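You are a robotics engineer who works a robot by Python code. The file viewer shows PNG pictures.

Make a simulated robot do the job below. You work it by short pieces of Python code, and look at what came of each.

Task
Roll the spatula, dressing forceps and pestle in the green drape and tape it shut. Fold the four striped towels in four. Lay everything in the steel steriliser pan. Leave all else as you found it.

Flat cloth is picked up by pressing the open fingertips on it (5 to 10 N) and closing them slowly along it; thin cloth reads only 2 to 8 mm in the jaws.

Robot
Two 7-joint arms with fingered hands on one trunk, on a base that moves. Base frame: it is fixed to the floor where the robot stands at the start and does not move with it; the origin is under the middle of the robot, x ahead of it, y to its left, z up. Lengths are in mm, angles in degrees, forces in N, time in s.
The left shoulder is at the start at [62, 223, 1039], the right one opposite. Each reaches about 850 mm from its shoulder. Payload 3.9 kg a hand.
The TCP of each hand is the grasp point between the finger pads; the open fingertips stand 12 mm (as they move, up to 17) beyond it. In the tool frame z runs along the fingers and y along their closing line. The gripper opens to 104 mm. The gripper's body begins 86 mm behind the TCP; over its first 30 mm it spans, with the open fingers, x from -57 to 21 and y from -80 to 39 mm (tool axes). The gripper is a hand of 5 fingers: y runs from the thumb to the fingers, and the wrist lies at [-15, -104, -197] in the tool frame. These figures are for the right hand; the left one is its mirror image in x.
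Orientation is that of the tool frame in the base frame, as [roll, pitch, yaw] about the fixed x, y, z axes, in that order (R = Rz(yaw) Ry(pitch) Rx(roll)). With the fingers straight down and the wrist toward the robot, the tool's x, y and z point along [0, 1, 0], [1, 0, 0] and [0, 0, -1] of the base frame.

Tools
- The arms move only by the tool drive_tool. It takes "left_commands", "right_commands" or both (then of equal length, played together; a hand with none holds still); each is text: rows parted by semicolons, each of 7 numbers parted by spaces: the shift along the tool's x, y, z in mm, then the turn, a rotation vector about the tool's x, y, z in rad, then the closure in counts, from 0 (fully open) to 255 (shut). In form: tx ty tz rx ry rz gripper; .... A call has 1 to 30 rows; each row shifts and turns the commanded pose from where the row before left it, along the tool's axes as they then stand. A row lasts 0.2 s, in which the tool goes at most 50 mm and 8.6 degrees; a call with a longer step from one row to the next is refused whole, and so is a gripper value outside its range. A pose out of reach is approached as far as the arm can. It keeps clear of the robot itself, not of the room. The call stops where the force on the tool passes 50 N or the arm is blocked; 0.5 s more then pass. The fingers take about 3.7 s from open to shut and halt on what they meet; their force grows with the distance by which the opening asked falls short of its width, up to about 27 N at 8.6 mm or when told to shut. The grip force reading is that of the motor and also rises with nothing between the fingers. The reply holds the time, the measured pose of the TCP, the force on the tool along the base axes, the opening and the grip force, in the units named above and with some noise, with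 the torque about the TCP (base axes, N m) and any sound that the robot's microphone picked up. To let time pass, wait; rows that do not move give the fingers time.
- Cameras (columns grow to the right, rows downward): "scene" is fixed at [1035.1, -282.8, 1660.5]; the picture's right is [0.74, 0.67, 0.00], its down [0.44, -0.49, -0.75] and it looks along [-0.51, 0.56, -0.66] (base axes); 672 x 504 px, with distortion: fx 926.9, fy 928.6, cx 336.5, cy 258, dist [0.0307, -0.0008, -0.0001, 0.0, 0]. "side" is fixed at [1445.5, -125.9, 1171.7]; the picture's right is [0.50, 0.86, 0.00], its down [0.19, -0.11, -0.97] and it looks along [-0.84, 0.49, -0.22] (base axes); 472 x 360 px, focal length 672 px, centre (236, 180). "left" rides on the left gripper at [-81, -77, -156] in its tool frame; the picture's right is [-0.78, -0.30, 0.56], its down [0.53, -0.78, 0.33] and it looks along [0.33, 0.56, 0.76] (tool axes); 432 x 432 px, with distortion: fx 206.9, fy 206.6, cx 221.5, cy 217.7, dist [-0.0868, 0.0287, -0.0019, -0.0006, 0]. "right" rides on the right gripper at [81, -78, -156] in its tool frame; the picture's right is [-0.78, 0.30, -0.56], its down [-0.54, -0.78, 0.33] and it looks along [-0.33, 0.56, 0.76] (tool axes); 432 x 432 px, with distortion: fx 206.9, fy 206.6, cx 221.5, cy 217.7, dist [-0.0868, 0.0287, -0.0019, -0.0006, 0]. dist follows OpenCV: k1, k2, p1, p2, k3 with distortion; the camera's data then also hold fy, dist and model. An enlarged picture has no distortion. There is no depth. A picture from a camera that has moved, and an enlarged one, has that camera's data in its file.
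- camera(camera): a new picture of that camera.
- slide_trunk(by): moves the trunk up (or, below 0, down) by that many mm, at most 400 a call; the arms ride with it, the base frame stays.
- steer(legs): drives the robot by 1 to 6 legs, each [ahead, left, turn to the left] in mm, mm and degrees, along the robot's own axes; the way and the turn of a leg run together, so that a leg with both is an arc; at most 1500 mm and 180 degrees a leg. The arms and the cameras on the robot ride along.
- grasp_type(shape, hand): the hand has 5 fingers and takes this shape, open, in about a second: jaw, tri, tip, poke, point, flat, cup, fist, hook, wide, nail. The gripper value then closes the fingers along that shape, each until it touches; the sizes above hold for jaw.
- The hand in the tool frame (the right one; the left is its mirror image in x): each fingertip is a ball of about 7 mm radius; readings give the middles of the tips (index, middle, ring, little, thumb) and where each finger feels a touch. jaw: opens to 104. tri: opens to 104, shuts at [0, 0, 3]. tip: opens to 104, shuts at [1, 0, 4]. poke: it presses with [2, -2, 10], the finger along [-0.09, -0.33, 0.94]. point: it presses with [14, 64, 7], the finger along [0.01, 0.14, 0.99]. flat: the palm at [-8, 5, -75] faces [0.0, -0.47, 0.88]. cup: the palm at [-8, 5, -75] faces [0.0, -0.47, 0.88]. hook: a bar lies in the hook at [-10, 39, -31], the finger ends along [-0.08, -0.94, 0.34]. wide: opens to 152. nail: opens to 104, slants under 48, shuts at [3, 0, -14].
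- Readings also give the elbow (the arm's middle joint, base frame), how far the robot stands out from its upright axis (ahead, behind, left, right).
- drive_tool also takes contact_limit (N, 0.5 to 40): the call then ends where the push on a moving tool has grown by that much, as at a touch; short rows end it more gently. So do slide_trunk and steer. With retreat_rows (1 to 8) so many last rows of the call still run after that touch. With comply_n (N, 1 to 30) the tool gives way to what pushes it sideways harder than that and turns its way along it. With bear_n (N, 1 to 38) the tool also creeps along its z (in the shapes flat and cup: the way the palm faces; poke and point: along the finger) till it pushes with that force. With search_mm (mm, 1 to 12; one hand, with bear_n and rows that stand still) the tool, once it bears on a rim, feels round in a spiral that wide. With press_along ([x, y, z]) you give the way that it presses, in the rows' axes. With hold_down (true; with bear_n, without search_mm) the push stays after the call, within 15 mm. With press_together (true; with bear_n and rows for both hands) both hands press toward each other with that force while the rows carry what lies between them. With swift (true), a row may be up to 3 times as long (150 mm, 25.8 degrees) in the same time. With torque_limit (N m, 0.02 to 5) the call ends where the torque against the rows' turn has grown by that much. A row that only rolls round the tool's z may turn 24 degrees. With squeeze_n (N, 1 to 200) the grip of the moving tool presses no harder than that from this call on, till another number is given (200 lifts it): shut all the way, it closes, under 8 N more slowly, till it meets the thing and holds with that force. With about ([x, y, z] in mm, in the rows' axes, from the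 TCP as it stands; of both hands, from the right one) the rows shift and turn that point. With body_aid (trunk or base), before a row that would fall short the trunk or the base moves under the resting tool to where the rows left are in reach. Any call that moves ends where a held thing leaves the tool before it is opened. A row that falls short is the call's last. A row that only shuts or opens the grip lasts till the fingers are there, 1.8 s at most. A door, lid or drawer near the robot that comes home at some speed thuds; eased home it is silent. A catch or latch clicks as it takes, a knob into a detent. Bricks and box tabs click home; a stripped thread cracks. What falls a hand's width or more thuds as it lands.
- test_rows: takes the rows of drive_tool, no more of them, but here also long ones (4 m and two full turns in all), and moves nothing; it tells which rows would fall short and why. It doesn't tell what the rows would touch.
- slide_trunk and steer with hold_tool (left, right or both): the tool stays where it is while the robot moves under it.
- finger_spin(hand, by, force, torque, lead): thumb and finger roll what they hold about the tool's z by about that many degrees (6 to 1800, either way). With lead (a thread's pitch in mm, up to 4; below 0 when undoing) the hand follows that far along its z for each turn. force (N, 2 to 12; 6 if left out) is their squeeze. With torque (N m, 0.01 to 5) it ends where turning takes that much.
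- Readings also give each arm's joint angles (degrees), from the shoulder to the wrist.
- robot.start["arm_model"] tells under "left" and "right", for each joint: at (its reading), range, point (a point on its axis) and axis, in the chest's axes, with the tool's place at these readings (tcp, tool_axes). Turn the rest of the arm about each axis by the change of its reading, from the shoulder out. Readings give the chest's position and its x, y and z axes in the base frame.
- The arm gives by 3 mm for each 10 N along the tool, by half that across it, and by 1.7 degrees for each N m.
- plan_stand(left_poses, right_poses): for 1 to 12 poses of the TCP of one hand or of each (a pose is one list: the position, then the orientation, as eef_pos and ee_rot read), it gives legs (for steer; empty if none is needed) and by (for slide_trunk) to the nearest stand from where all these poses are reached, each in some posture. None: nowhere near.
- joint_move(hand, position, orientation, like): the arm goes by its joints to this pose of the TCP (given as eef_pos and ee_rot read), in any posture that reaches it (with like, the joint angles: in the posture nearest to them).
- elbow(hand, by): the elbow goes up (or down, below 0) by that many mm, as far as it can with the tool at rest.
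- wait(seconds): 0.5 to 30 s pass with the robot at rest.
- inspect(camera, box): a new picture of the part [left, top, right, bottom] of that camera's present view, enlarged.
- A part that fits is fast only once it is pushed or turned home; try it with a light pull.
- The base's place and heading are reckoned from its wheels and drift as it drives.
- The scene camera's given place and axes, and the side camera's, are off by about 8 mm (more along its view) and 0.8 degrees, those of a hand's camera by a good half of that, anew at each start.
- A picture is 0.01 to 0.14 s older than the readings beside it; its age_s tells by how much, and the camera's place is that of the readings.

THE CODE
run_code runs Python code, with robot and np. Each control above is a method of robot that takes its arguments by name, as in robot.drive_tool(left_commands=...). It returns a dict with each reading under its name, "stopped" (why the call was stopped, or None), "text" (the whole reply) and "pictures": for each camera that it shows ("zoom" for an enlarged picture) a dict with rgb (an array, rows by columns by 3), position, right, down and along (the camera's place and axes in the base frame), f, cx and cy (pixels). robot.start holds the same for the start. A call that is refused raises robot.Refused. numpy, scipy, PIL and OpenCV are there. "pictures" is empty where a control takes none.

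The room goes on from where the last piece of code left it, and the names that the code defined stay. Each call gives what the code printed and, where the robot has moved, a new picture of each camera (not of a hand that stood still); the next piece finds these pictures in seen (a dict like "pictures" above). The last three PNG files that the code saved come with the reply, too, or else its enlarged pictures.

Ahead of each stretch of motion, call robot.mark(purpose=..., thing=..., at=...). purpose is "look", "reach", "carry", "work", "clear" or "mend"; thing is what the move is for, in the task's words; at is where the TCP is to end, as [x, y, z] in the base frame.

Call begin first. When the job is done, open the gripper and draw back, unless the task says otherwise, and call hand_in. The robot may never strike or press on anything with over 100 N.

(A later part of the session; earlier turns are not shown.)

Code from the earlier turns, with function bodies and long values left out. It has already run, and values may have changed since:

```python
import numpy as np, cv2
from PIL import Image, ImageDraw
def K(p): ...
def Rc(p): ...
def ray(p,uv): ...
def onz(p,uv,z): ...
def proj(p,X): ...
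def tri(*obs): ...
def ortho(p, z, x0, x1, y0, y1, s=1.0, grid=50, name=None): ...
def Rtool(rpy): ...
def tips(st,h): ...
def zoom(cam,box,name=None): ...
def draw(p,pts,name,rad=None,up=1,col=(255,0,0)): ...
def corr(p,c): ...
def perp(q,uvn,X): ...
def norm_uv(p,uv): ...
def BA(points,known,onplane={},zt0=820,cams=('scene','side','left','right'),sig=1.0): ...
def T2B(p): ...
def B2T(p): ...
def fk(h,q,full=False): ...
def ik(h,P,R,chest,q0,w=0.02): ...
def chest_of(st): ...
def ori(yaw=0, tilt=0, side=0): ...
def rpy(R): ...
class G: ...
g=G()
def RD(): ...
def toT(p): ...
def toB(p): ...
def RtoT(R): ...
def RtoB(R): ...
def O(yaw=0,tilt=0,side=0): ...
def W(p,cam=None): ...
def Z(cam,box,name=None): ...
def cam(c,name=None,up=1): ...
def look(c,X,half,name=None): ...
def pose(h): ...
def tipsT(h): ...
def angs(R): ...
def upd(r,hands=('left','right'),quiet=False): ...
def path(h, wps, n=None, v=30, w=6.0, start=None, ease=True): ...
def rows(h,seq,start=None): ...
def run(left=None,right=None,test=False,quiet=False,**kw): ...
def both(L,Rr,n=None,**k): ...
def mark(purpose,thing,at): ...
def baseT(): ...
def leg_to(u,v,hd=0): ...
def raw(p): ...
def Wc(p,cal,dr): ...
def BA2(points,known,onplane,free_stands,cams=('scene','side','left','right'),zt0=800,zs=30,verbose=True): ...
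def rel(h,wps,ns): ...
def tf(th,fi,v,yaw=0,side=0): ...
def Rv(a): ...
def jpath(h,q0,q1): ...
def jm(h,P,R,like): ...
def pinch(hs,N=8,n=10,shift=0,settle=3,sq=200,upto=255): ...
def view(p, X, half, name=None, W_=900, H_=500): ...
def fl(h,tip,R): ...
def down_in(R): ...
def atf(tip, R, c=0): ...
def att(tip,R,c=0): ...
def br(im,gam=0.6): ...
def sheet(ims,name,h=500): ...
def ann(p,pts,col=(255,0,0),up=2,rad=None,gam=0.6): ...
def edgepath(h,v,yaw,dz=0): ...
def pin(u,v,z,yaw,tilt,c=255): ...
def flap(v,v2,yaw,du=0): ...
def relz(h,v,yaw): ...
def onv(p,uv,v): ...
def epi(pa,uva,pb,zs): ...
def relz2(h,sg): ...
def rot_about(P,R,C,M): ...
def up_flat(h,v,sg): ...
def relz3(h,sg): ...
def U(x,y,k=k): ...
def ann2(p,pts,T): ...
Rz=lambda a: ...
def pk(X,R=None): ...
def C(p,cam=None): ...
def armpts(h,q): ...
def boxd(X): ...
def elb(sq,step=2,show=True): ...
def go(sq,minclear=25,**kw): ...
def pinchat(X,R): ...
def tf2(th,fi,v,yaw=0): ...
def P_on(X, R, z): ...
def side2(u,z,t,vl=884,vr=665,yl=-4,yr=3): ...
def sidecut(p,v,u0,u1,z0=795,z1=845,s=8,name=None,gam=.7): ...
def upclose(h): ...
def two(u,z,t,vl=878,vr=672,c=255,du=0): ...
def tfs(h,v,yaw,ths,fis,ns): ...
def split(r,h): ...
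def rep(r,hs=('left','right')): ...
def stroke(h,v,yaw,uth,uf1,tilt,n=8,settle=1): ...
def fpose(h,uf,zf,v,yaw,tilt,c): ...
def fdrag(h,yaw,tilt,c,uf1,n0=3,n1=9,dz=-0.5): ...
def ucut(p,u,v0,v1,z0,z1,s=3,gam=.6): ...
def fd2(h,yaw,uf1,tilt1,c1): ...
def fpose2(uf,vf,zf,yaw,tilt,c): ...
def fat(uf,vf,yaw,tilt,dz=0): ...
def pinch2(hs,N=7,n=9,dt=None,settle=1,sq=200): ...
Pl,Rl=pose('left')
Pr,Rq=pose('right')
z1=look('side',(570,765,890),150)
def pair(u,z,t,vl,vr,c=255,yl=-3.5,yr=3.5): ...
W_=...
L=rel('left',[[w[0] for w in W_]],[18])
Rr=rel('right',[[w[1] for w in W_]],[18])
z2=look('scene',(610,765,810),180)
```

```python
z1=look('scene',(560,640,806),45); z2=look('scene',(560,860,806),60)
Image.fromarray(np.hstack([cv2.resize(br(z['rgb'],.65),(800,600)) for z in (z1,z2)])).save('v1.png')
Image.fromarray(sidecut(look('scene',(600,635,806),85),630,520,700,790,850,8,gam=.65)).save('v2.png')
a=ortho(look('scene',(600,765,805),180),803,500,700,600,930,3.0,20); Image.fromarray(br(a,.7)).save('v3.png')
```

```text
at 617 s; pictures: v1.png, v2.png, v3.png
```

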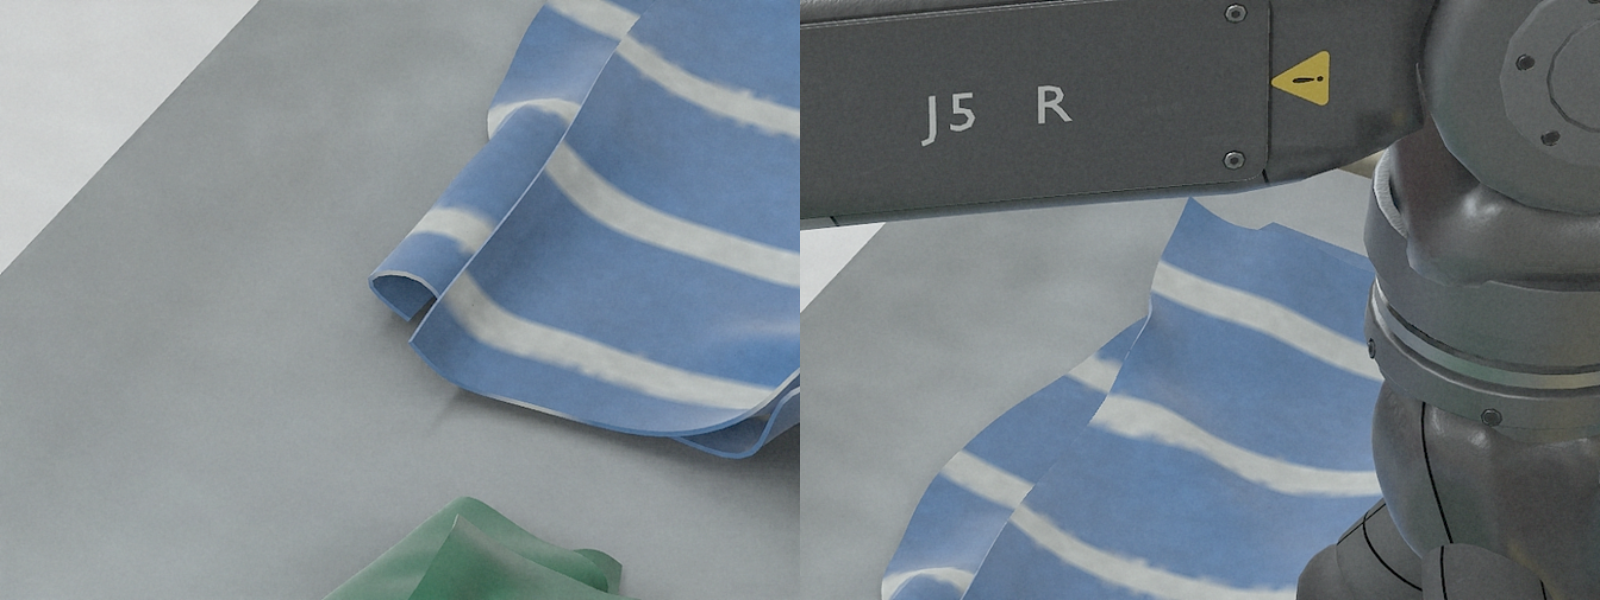

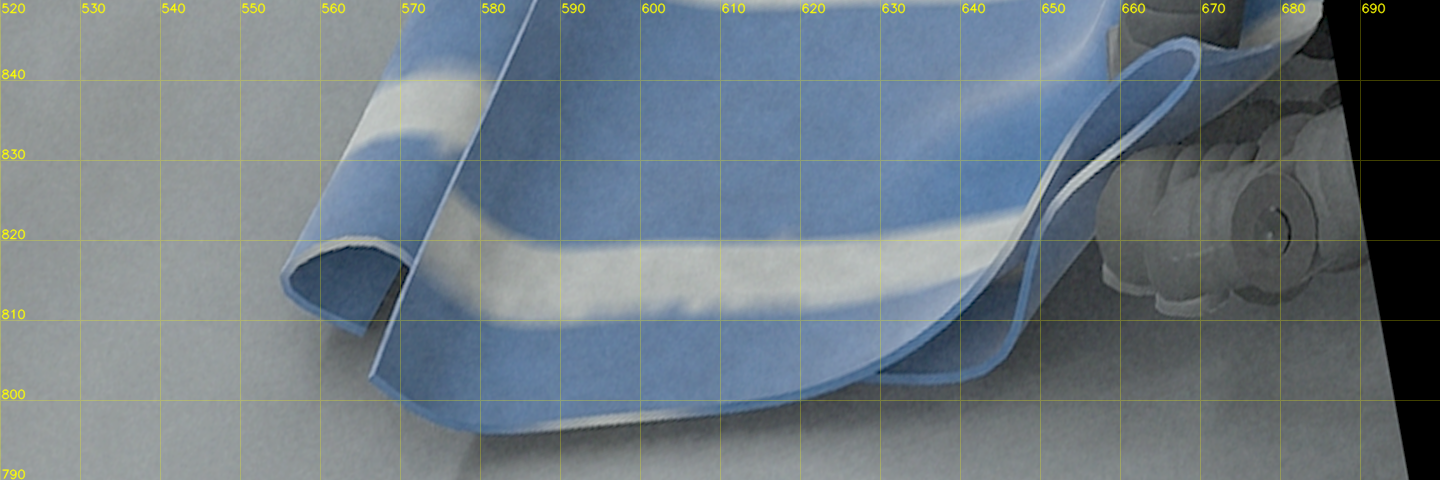

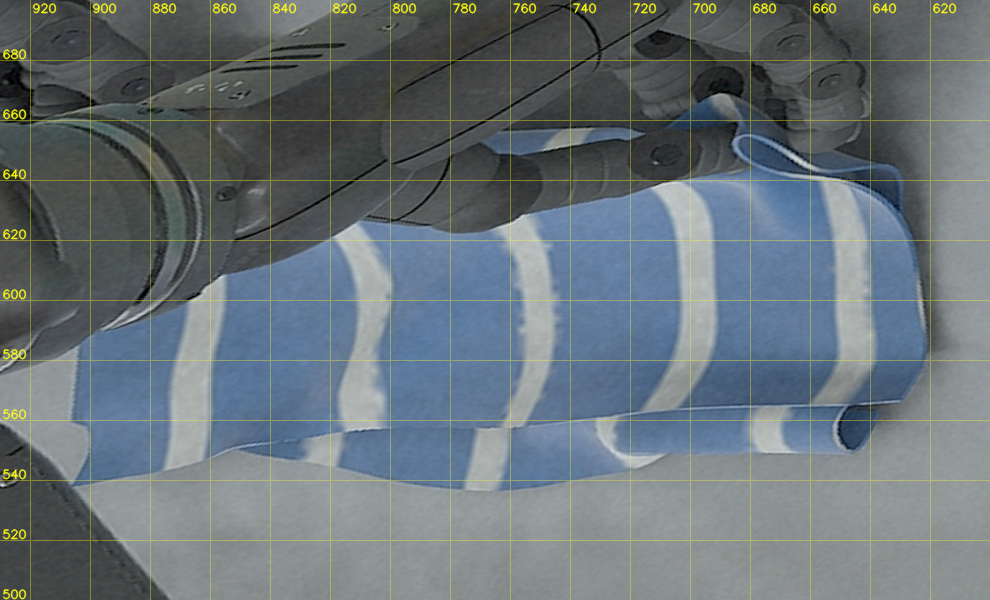

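```python
mark('clear','blue striped towel',(680,765,870))
def relneg(h,y,fwd=20):
    P,R=pose(h); t=angs(R)[1]
    return rel(h,[(P+[0,0,2],R,222),(P+[6,0,6],Rv(t+5)@O(y,0),185),(P+[fwd,0,16],Rv(t+14)@O(y,0),165)],[3,3,3])
L=relneg('left',-3.5); Rr=relneg('right',3.5)
L+=path('left',[(L[-1][0]+[-3,3,40],O(-4,-10),150),((600,915,910),O(-6,2),120),((500,945,925),O(-8,8),100)],n=15,start=L[-1])
Rr+=path('right',[(Rr[-1][0]+[-3,0,35],O(10,-10),155),((640,710,880),O(50,0),145),((612,764,850),O(90,0.3),142)],n=15,start=Rr[-1])
r=go({'left':L,'right':Rr})
z2=look('scene',(610,770,805),190)
Image.fromarray(br(ortho(z2,804,510,720,590,940,3,20),.7)).save('v1.png')
Image.fromarray(br(ortho(cam('right'),804,510,720,590,940,3,20),.7)).save('v2.png')
Image.fromarray(br(ortho(cam('left'),804,510,720,590,940,3,20),.7)).save('v3.png')
print(tipsT('right').round(1))
```

```text
left arm clearance 197 at row 0 [ 694.  890. 1047.] | end elbow [ 309. 1274. 1098.] q [ 74.  59. -82. 141.  34. -80.  77.] ikerr 0.0
right arm clearance 176 at row 23 [ 413.  445. 1033.] | end elbow [ 413.  445. 1033.] q [ 68.  23. -69.  77.  91. -67. -46.] ikerr 0.0
t 623.8 stopped: None
  left [499.8 944.1 924.5] ang [-7.7  7.9 -0.1] F [-0.1 -0.2  0.5] open 61.9 ff 0.1 q [48, 52, -53, 141, 31, -91, 63]
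  right [612.1 765.  849.6] ang [89.8  0.4 -0.1] F [ 0.5 -0.2  0.1] open 45.8 ff 0.1 q [58, 18, -52, 77, 78, -78, -47]
   left joints allow a turn about the tool's z of [250.0, -30.0]
   right joints allow a turn about the tool's z of [130.0, -80.0]
   stops so far 1
[[605.7 795.2 845.6]
 [623.2 795.4 846.2]
 [640.  796.2 849.8]
 [654.8 796.8 861.8]
 [611.7 734.3 845.9]]
at 624 s; pictures: scene, right, left, side, v1.png, v2.png, v3.png
```

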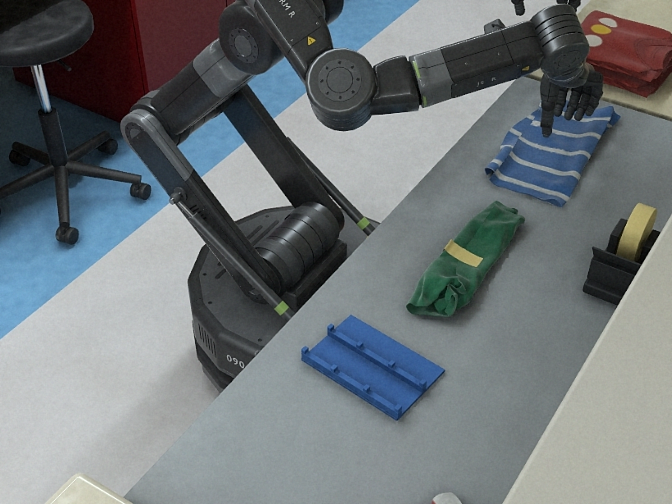

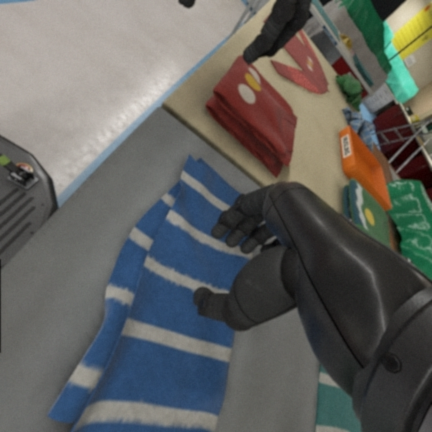

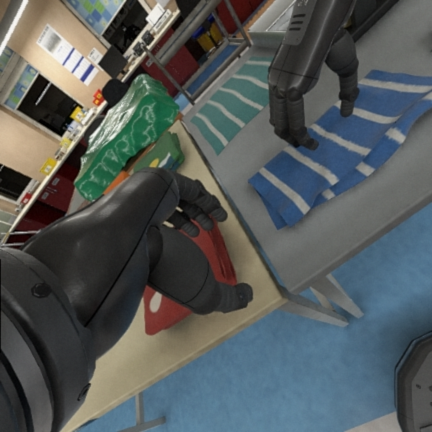

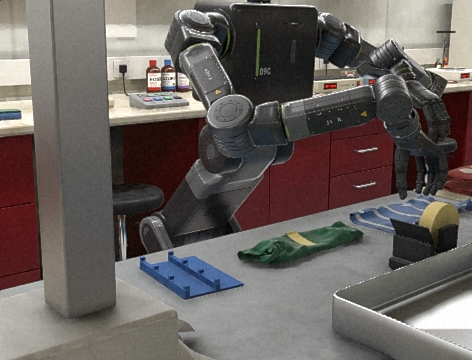

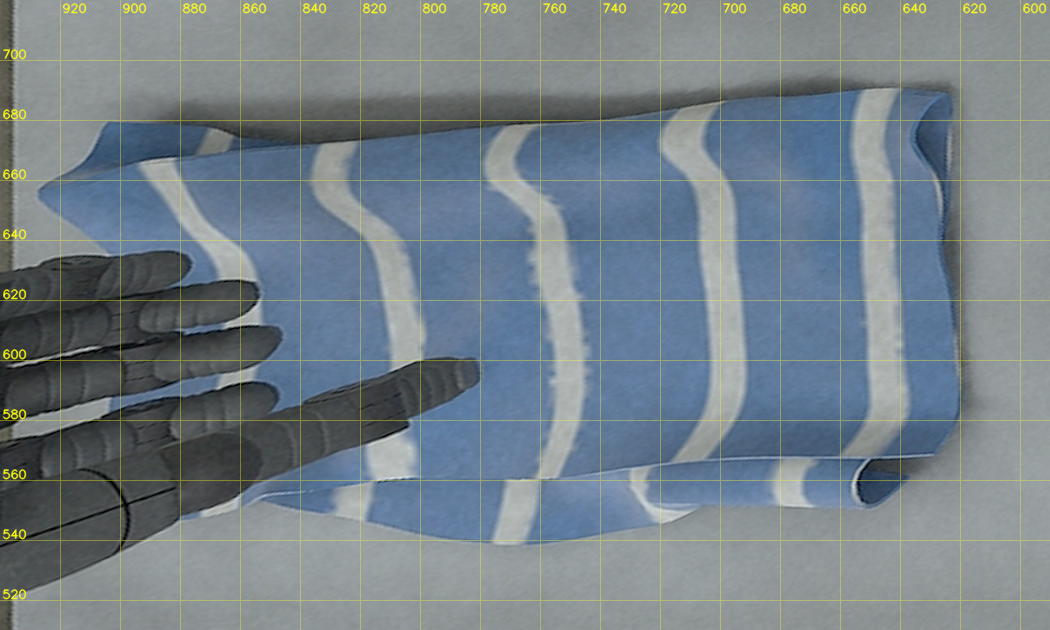

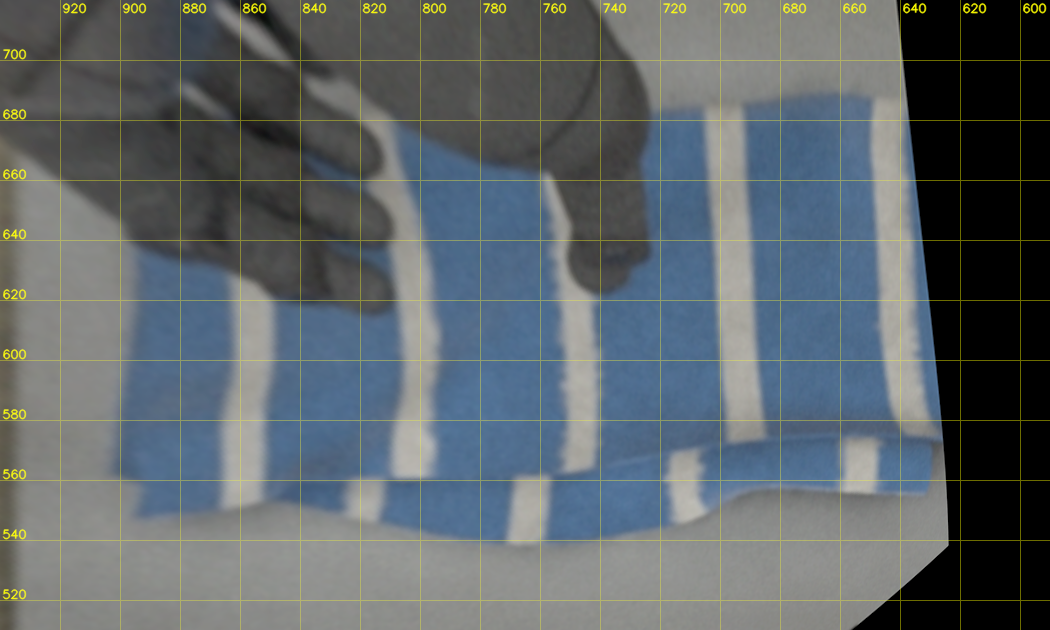

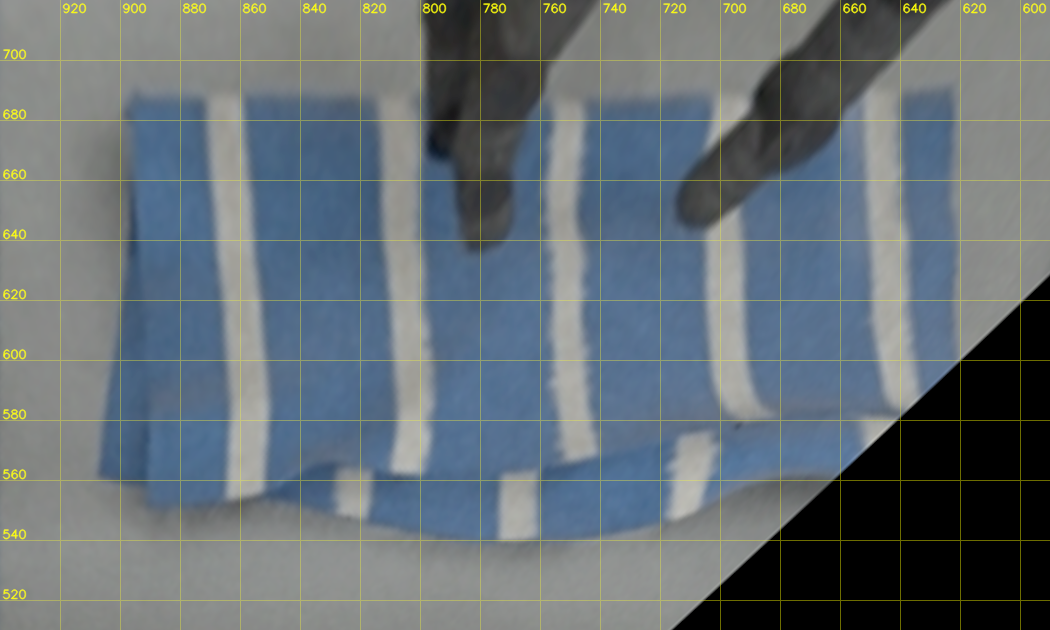

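```python
mark('work','blue striped towel',(619,759,813))
def autopinch(hs,N=7,n=9,bias=0):
    r=run(**{h:[(*pose(h),g.grip[h])]*6 for h in hs},bear_n=N,quiet=True); rep(r,hs)
    dt={}
    for h in hs:
        a,b=split(r,h); sep=118-.408*g.grip[h]; dt[h]=float(np.clip(-0.09*(a-b-bias)*60/sep,-1,1))
    print('dt',dt); return pinch2(hs,N,n,dt,settle=2)
R9=O(90,0.2)
r=go({'right':rel('right',[[((619,759,830),R9,142),((619,759,816.5),R9,142)]],[6])},quiet=True)
r=autopinch(('right',),8)
z2=look('scene',(610,770,805),190)
Image.fromarray(br(ortho(z2,804,510,720,590,940,3,20),.7)).save('v1.png')
Image.fromarray(br(ortho(cam('left'),804,510,720,590,940,3,20),.7)).save('v3.png')
```

```text
right arm clearance 161 at row 5 [ 407.  454. 1015.] | end elbow [ 407.  454. 1015.] q [ 65.  22. -68.  72.  90. -66. -51.] ikerr 0.0
right [[613.0, 789.4, 809.8], [630.1, 788.9, 810.4], [647.3, 790.6, 814.0], [619.2, 728.5, 810.2]] Nt,Nf [4.  2.3] [-0.06, 0.03, 0.03] [0.9, 0.4, 7.8] c 142
dt {'right': -0.1528369738945125}
t 631.6 stopped: None
  right [618.8 759.8 813. ] ang [90.2  0.2  0. ] F [-0.4 -0.5  9. ] open 9.7 ff 26.9 q [56, 17, -52, 72, 78, -76, -53]
   left_mean force [-0.17, -0.19, 0.46]
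   right_mean force [0.54, 0.33, 7.86]
   right joints allow a turn about the tool's z of [150.0, -60.0]
   stops so far 1
[[[4.0, 13.7, 3.8], [-11.6, 12.4, 3.0], [-28.3, 9.1, 0.0], [-43.1, 11.3, -12.2], [-0.2, 0.2, -1.1]]]
at 632 s; pictures: scene, right, side, v1.png, v3.png
```

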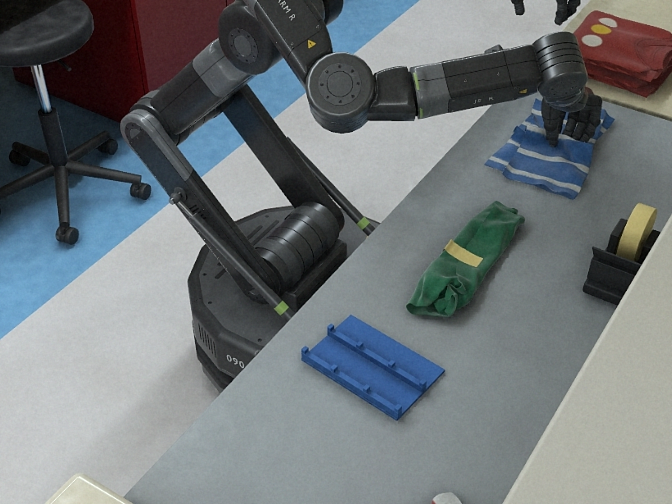

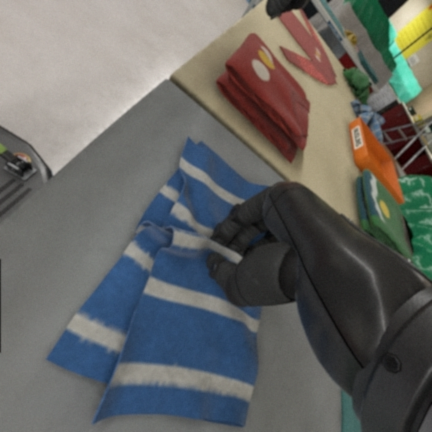

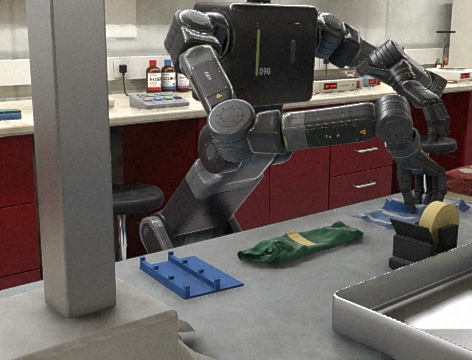

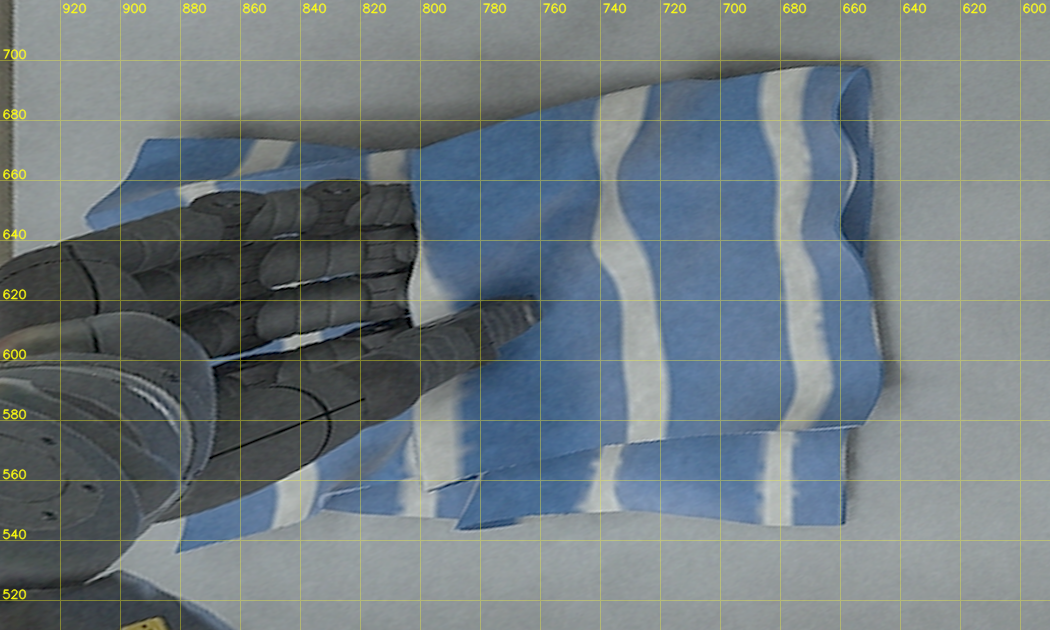

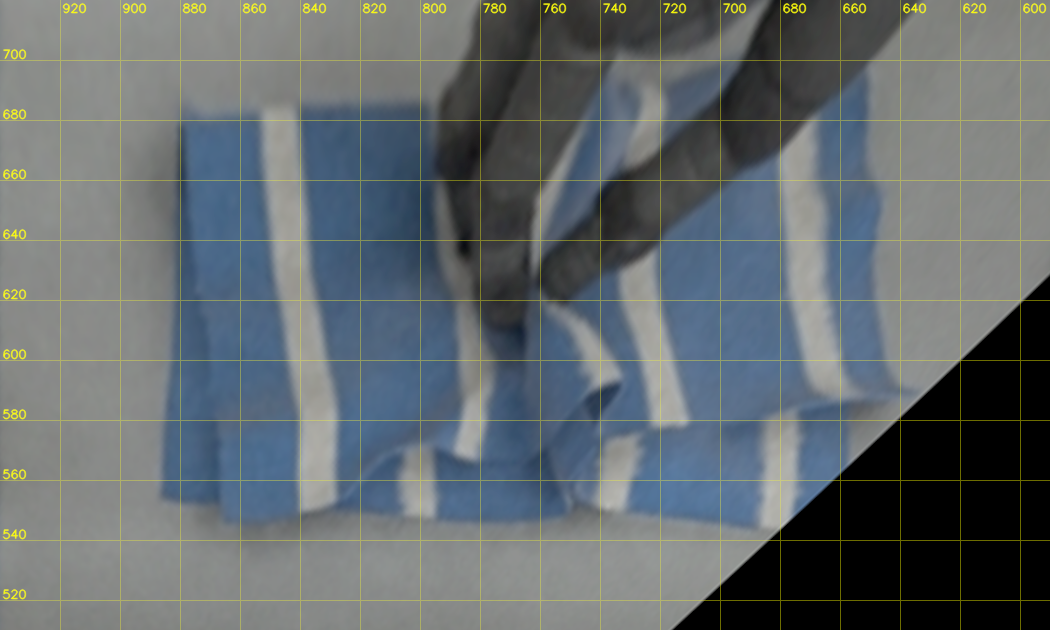

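```python
mark('work','blue striped towel',(620,700,965))
P,R=pose('right')
r=go({'right':rel('right',[[(P+[0,0,60],R,255),(P+[0,-5,130],O(85,0),255),((620,715,968),O(60,0),255)]],[12])})
P,R=pose('right')
z1=look('side',P-[0,0,65],130); z2=look('scene',P-[0,0,65],130); z3=look('left',P-[0,0,65],120)
Image.fromarray(np.hstack([cv2.resize(br(z['rgb'],.7),(733,550)) for z in (z1,z2)]+[cv2.resize(br(z3['rgb'],.7),(550,550))])).save('v1.png')
```

```text
right arm clearance 164 at row 0 [ 407.  454. 1018.] | end elbow [ 399.  381. 1107.] q [ 82.  36. -72.  95.  84. -65.  -4.] ikerr 0.0
t 634.9 stopped: None
  right [620.5 714.4 963.3] ang [59.8 -0.3  0.1] F [ 0.5  0.1 -0.2] open 4.8 ff 27.3 q [64, 27, -45, 95, 69, -83, -8]
   right joints allow a turn about the tool's z of [190.0, -140.0]
   stops so far 1
at 636 s; pictures: scene, right, side
```

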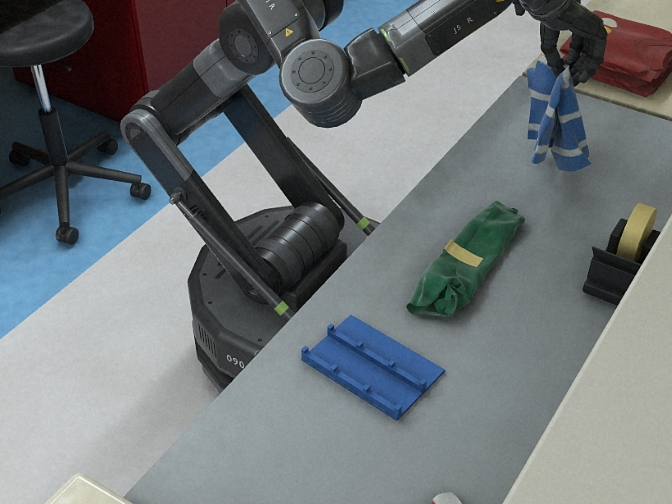

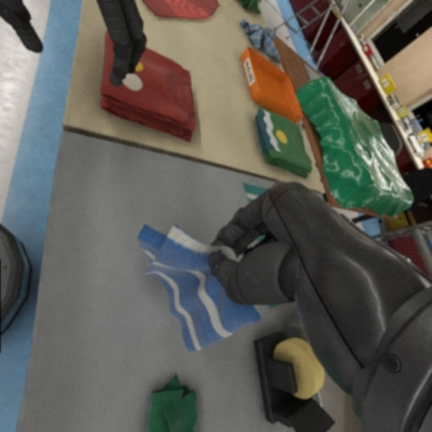

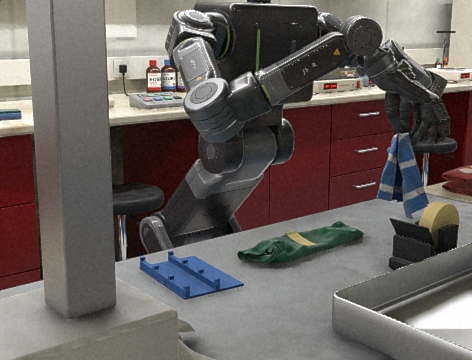

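View /workdir/runs/start0/v1.png

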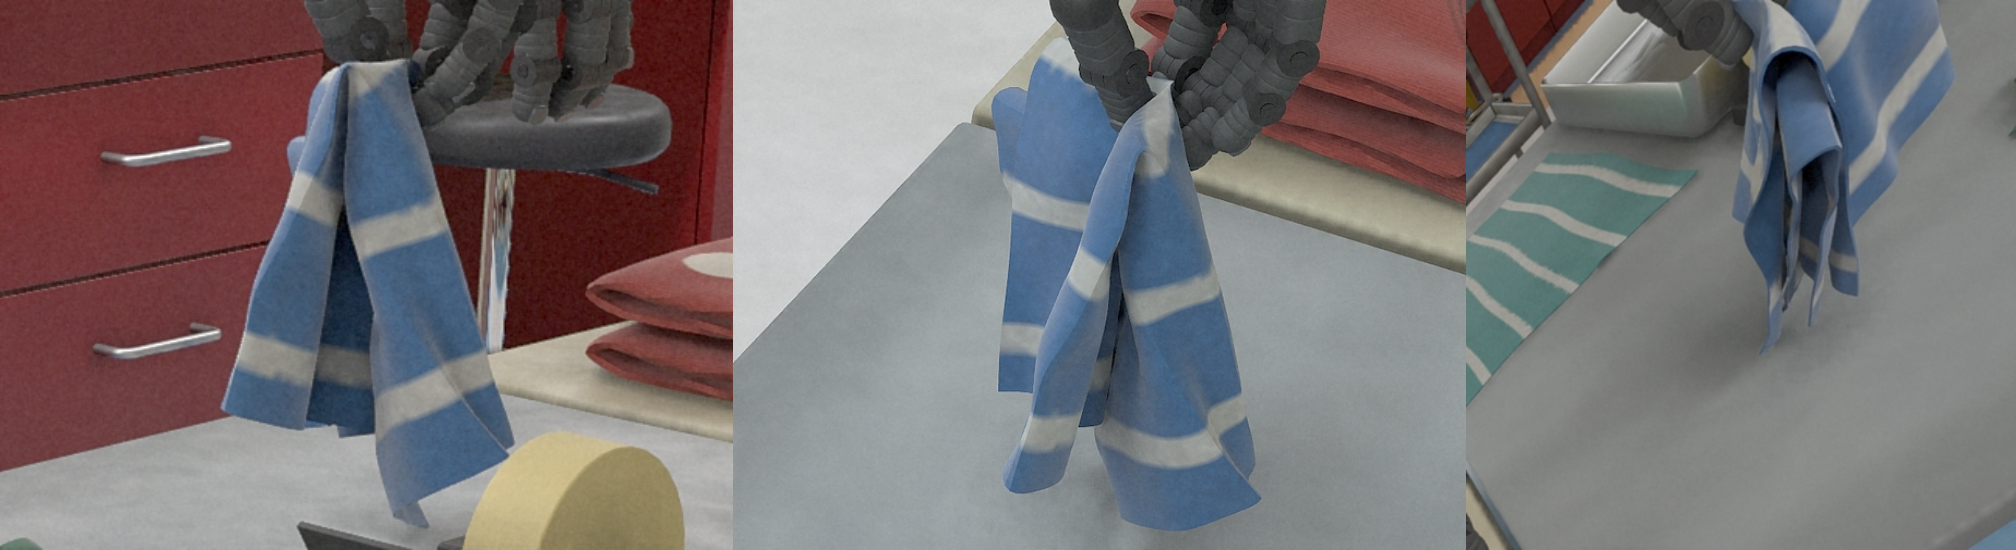

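```python
p=cam('scene'); pl=cam('left')
a=ortho(p,230,-300,600,350,1250,1,100); b=ortho(pl,0,0,900,450,1350,1,100)
Image.fromarray(np.hstack([br(a,.55),br(b,.7)])).save('v1.png')
z=look('left',(520,960,300),420); Image.fromarray(cv2.resize(br(z['rgb'],.7),(800,800))).save('v2.png'); print(pl['position'], g.st['stands out'])
```

```text
[ 390.   882.3 1065.7] [580.0, 380.0, 550.0, 440.0]
at 636 s; pictures: v1.png, v2.png
```

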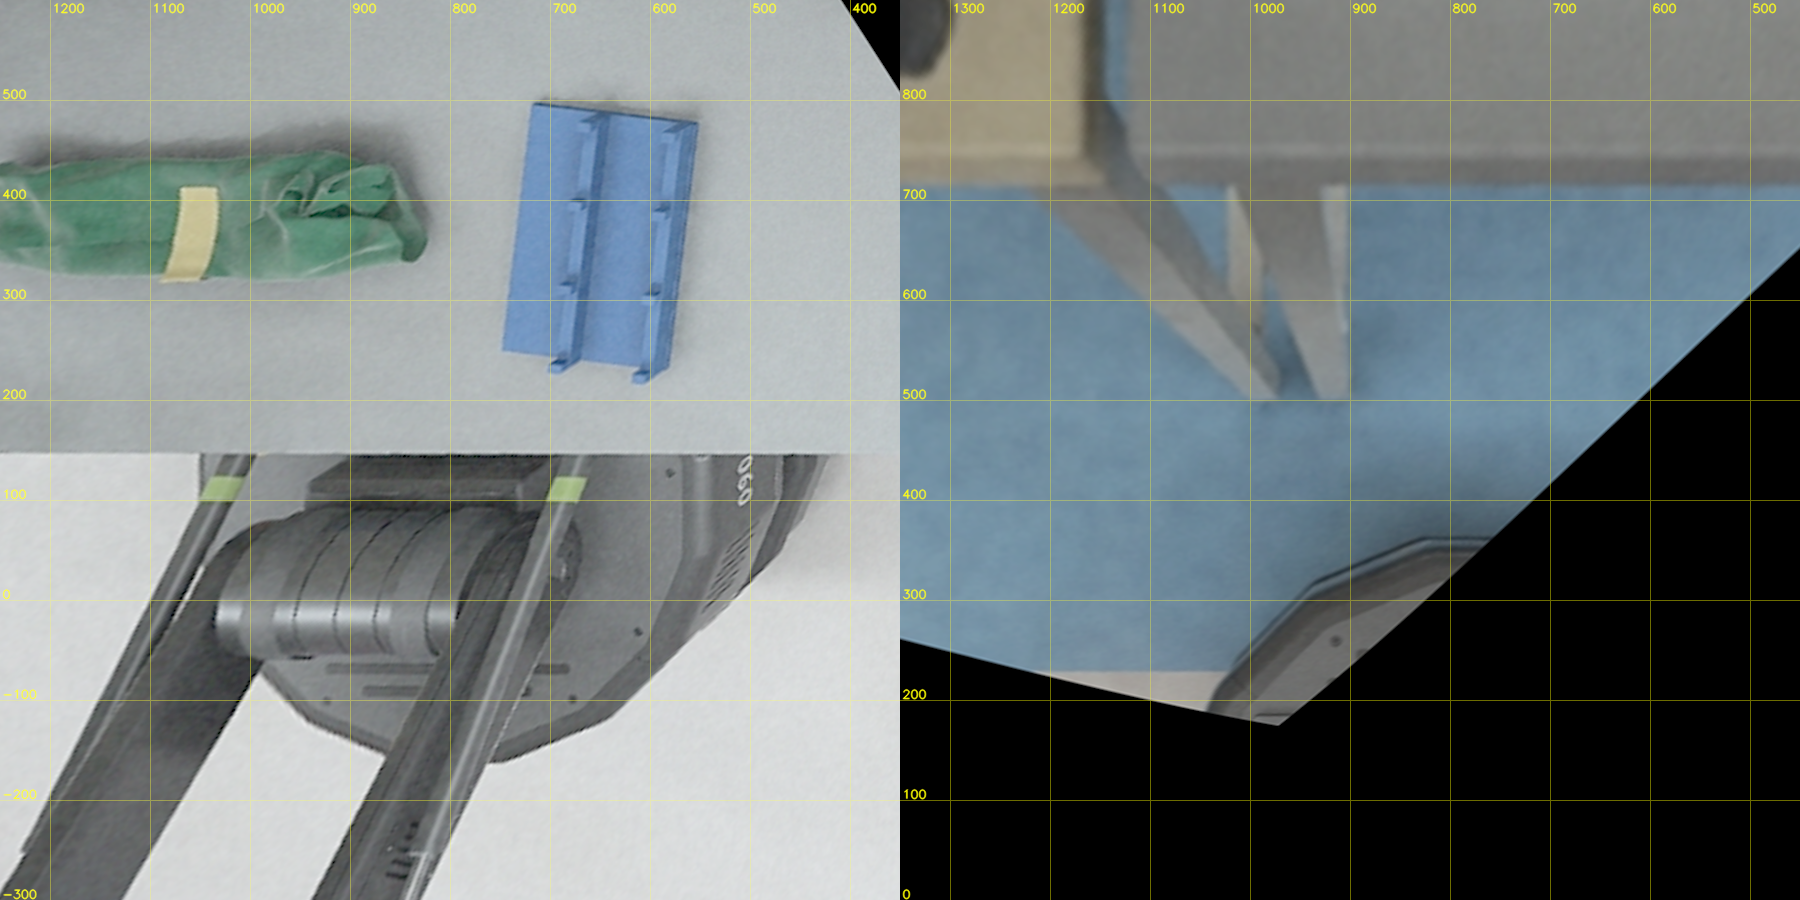

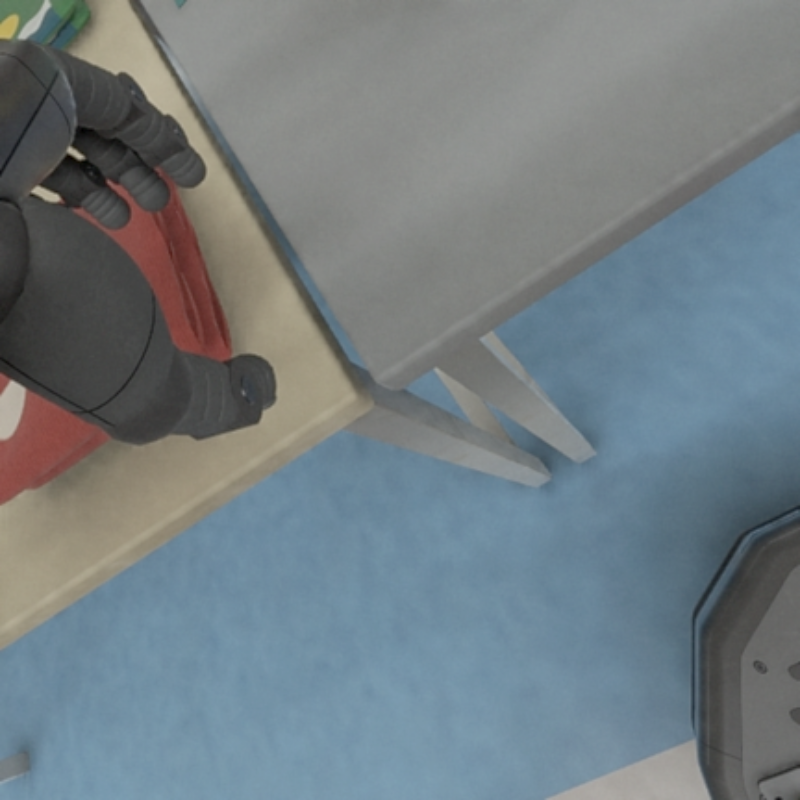

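```python
mark('carry','blue striped towel',(822,362,985))
r=go({'right':rel('right',[[((640,600,990),O(35,0),255),((676,380,988),O(0,0),255)]],[14])},quiet=True)
upd(robot.steer(legs=[leg_to(245,765,0)])); print(baseT())
P,R=pose('right')
z1=look('side',P-[0,0,90],170); z2=look('scene',(790,365,830),200)
Image.fromarray(np.hstack([cv2.resize(br(z['rgb'],.7),(800,600)) for z in (z1,z2)])).save('v1.png')
pr=cam('right'); pl=cam('left')
Image.fromarray(np.hstack([br(ortho(pr,800,560,1200,100,660,1.4,40),.7),br(ortho(pl,801,760,1200,560,980,2.036,40),.7)[:896]])).save('v2.png') if False else None
Image.fromarray(br(ortho(pr,800,560,1200,100,660,1.4,40),.7)).save('v2.png'); Image.fromarray(br(ortho(pl,801,780,1200,560,980,2.2,20),.7)).save('v3.png')
```

```text
right arm clearance 253 at row 0 [ 397.  375. 1107.] | end elbow [ 288.  273. 1131.] q [ 82.  64. -69.  87.  70. -67.  23.] ikerr 0.0
t 641.4 stopped: None
  left [642.2 926.4 924.2] ang [-7.5  7.8 -0. ] F [-0.  -0.3  0.2] open 61.9 ff 0.1 q [48, 52, -53, 141, 31, -90, 63]
  right [820.3 363.5 987.4] ang [ 0.3 -0.1  0. ] F [ 0.5 -0.1 -0.2] open 4.6 ff 27.0 q [59, 54, -32, 87, 57, -81, 16]
   stops so far 1
(array([247.9, 766.8]), np.float64(-0.0016955464348554217))
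at 643 s; pictures: scene, right, left, side, v1.png, v2.png, v3.png
```

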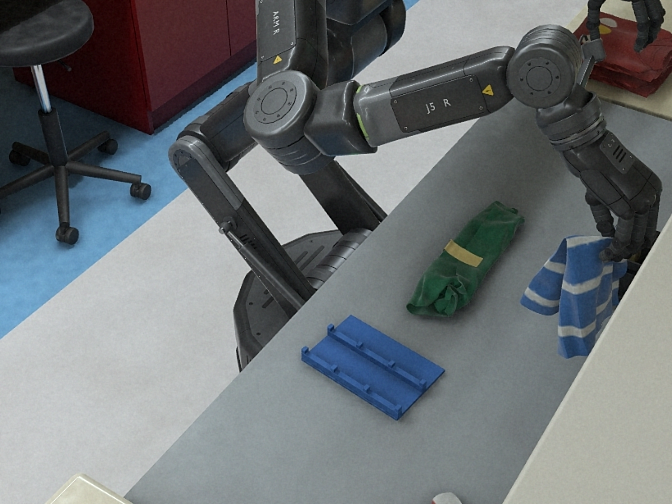

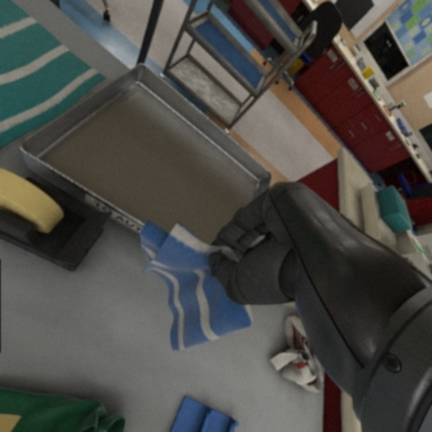

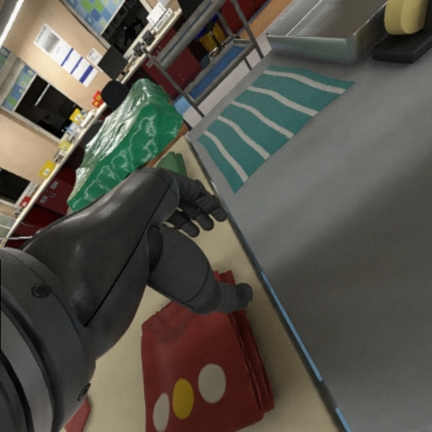

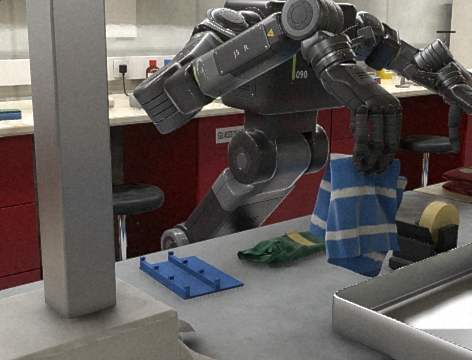

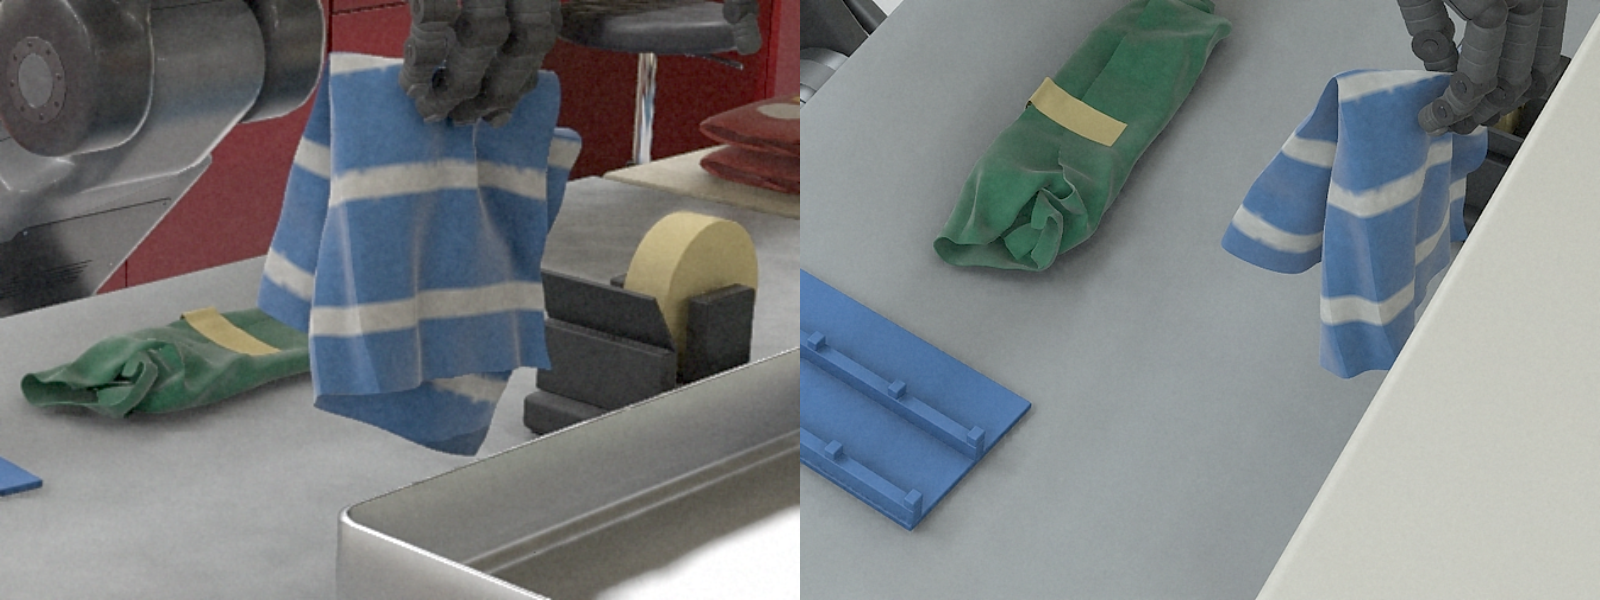

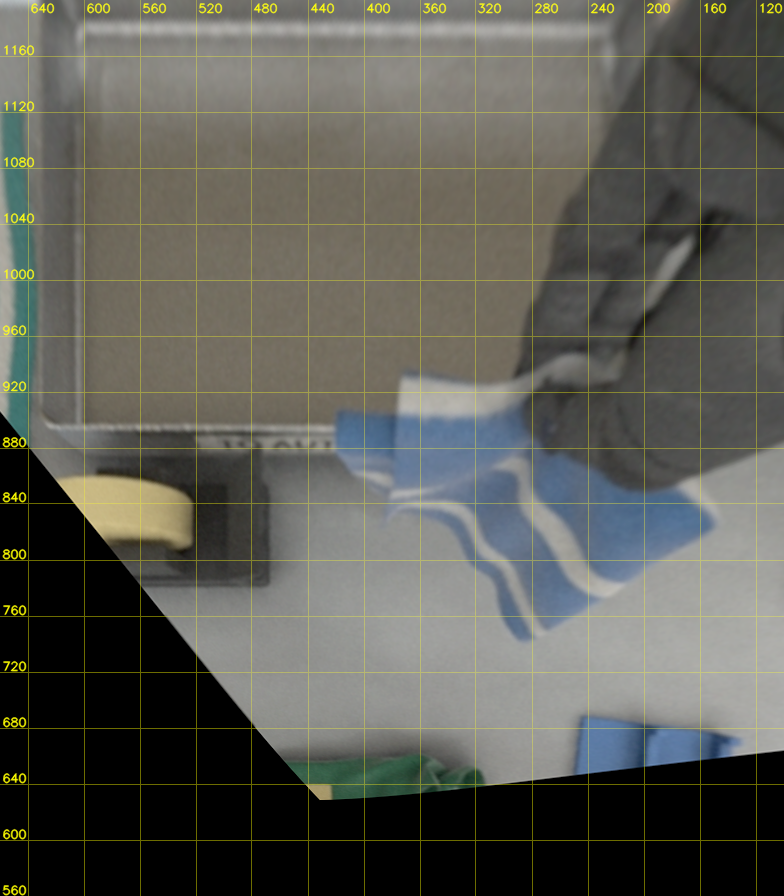

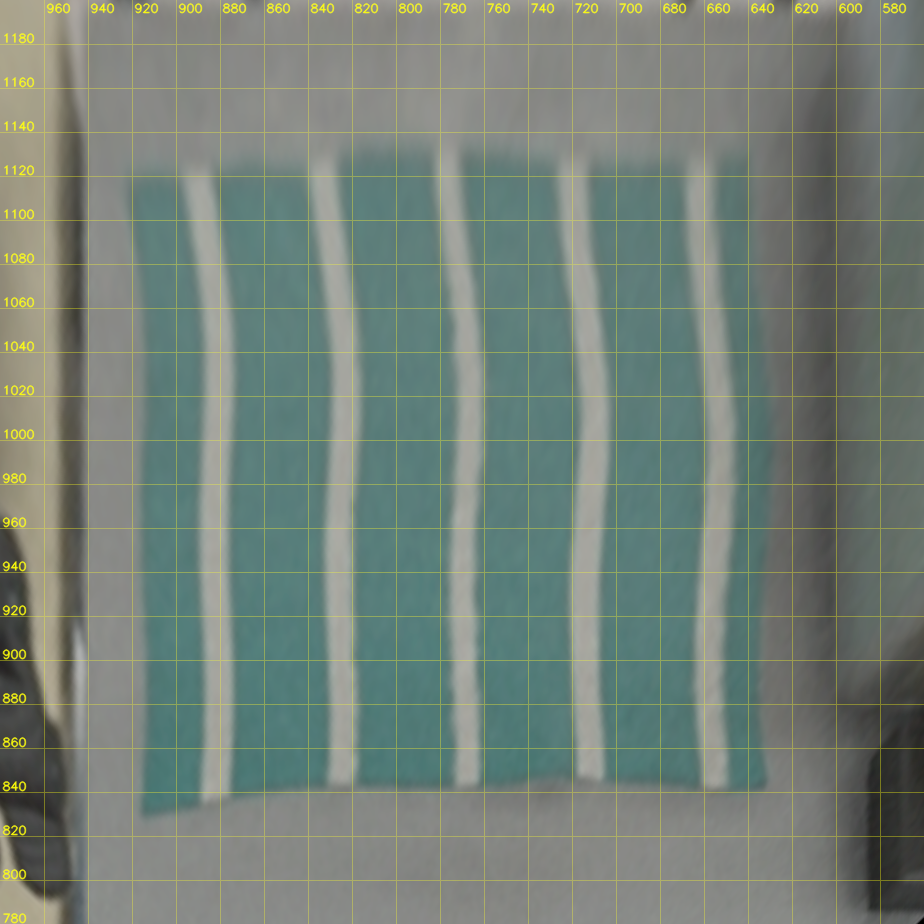

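```python
mark('work','blue striped towel',(800,362,955))
r=go({'right':rel('right',[[((803,362,958),O(0,45),255)]],[10])})
P,R=pose('right')
z1=look('side',P-[0,0,70],150); z2=look('scene',(790,365,870),150)
Image.fromarray(np.hstack([cv2.resize(br(z['rgb'],.7),(800,600)) for z in (z1,z2)])).save('v1.png')
z3=look('left',P-[0,0,70],140); Image.fromarray(sidecut(z3,400,700,920,790,990,4)).save('v2.png')
```

```text
right arm clearance 155 at row 9 [397. 296. 987.] | end elbow [302. 271. 968.] q [  6.  55.  -2. 110.  15. -27.  41.] ikerr 0.0
t 646.2 stopped: None
  right [802.6 361.3 958.6] ang [-0.1 45.   0.3] F [0.9 1.3 0.2] open 4.3 ff 26.8 q [6, 57, -3, 110, 14, -26, 45]
   right joints allow a turn about the tool's z of [290.0, -30.0]
   stops so far 1
at 647 s; pictures: scene, right, side, v1.png, v2.png
```

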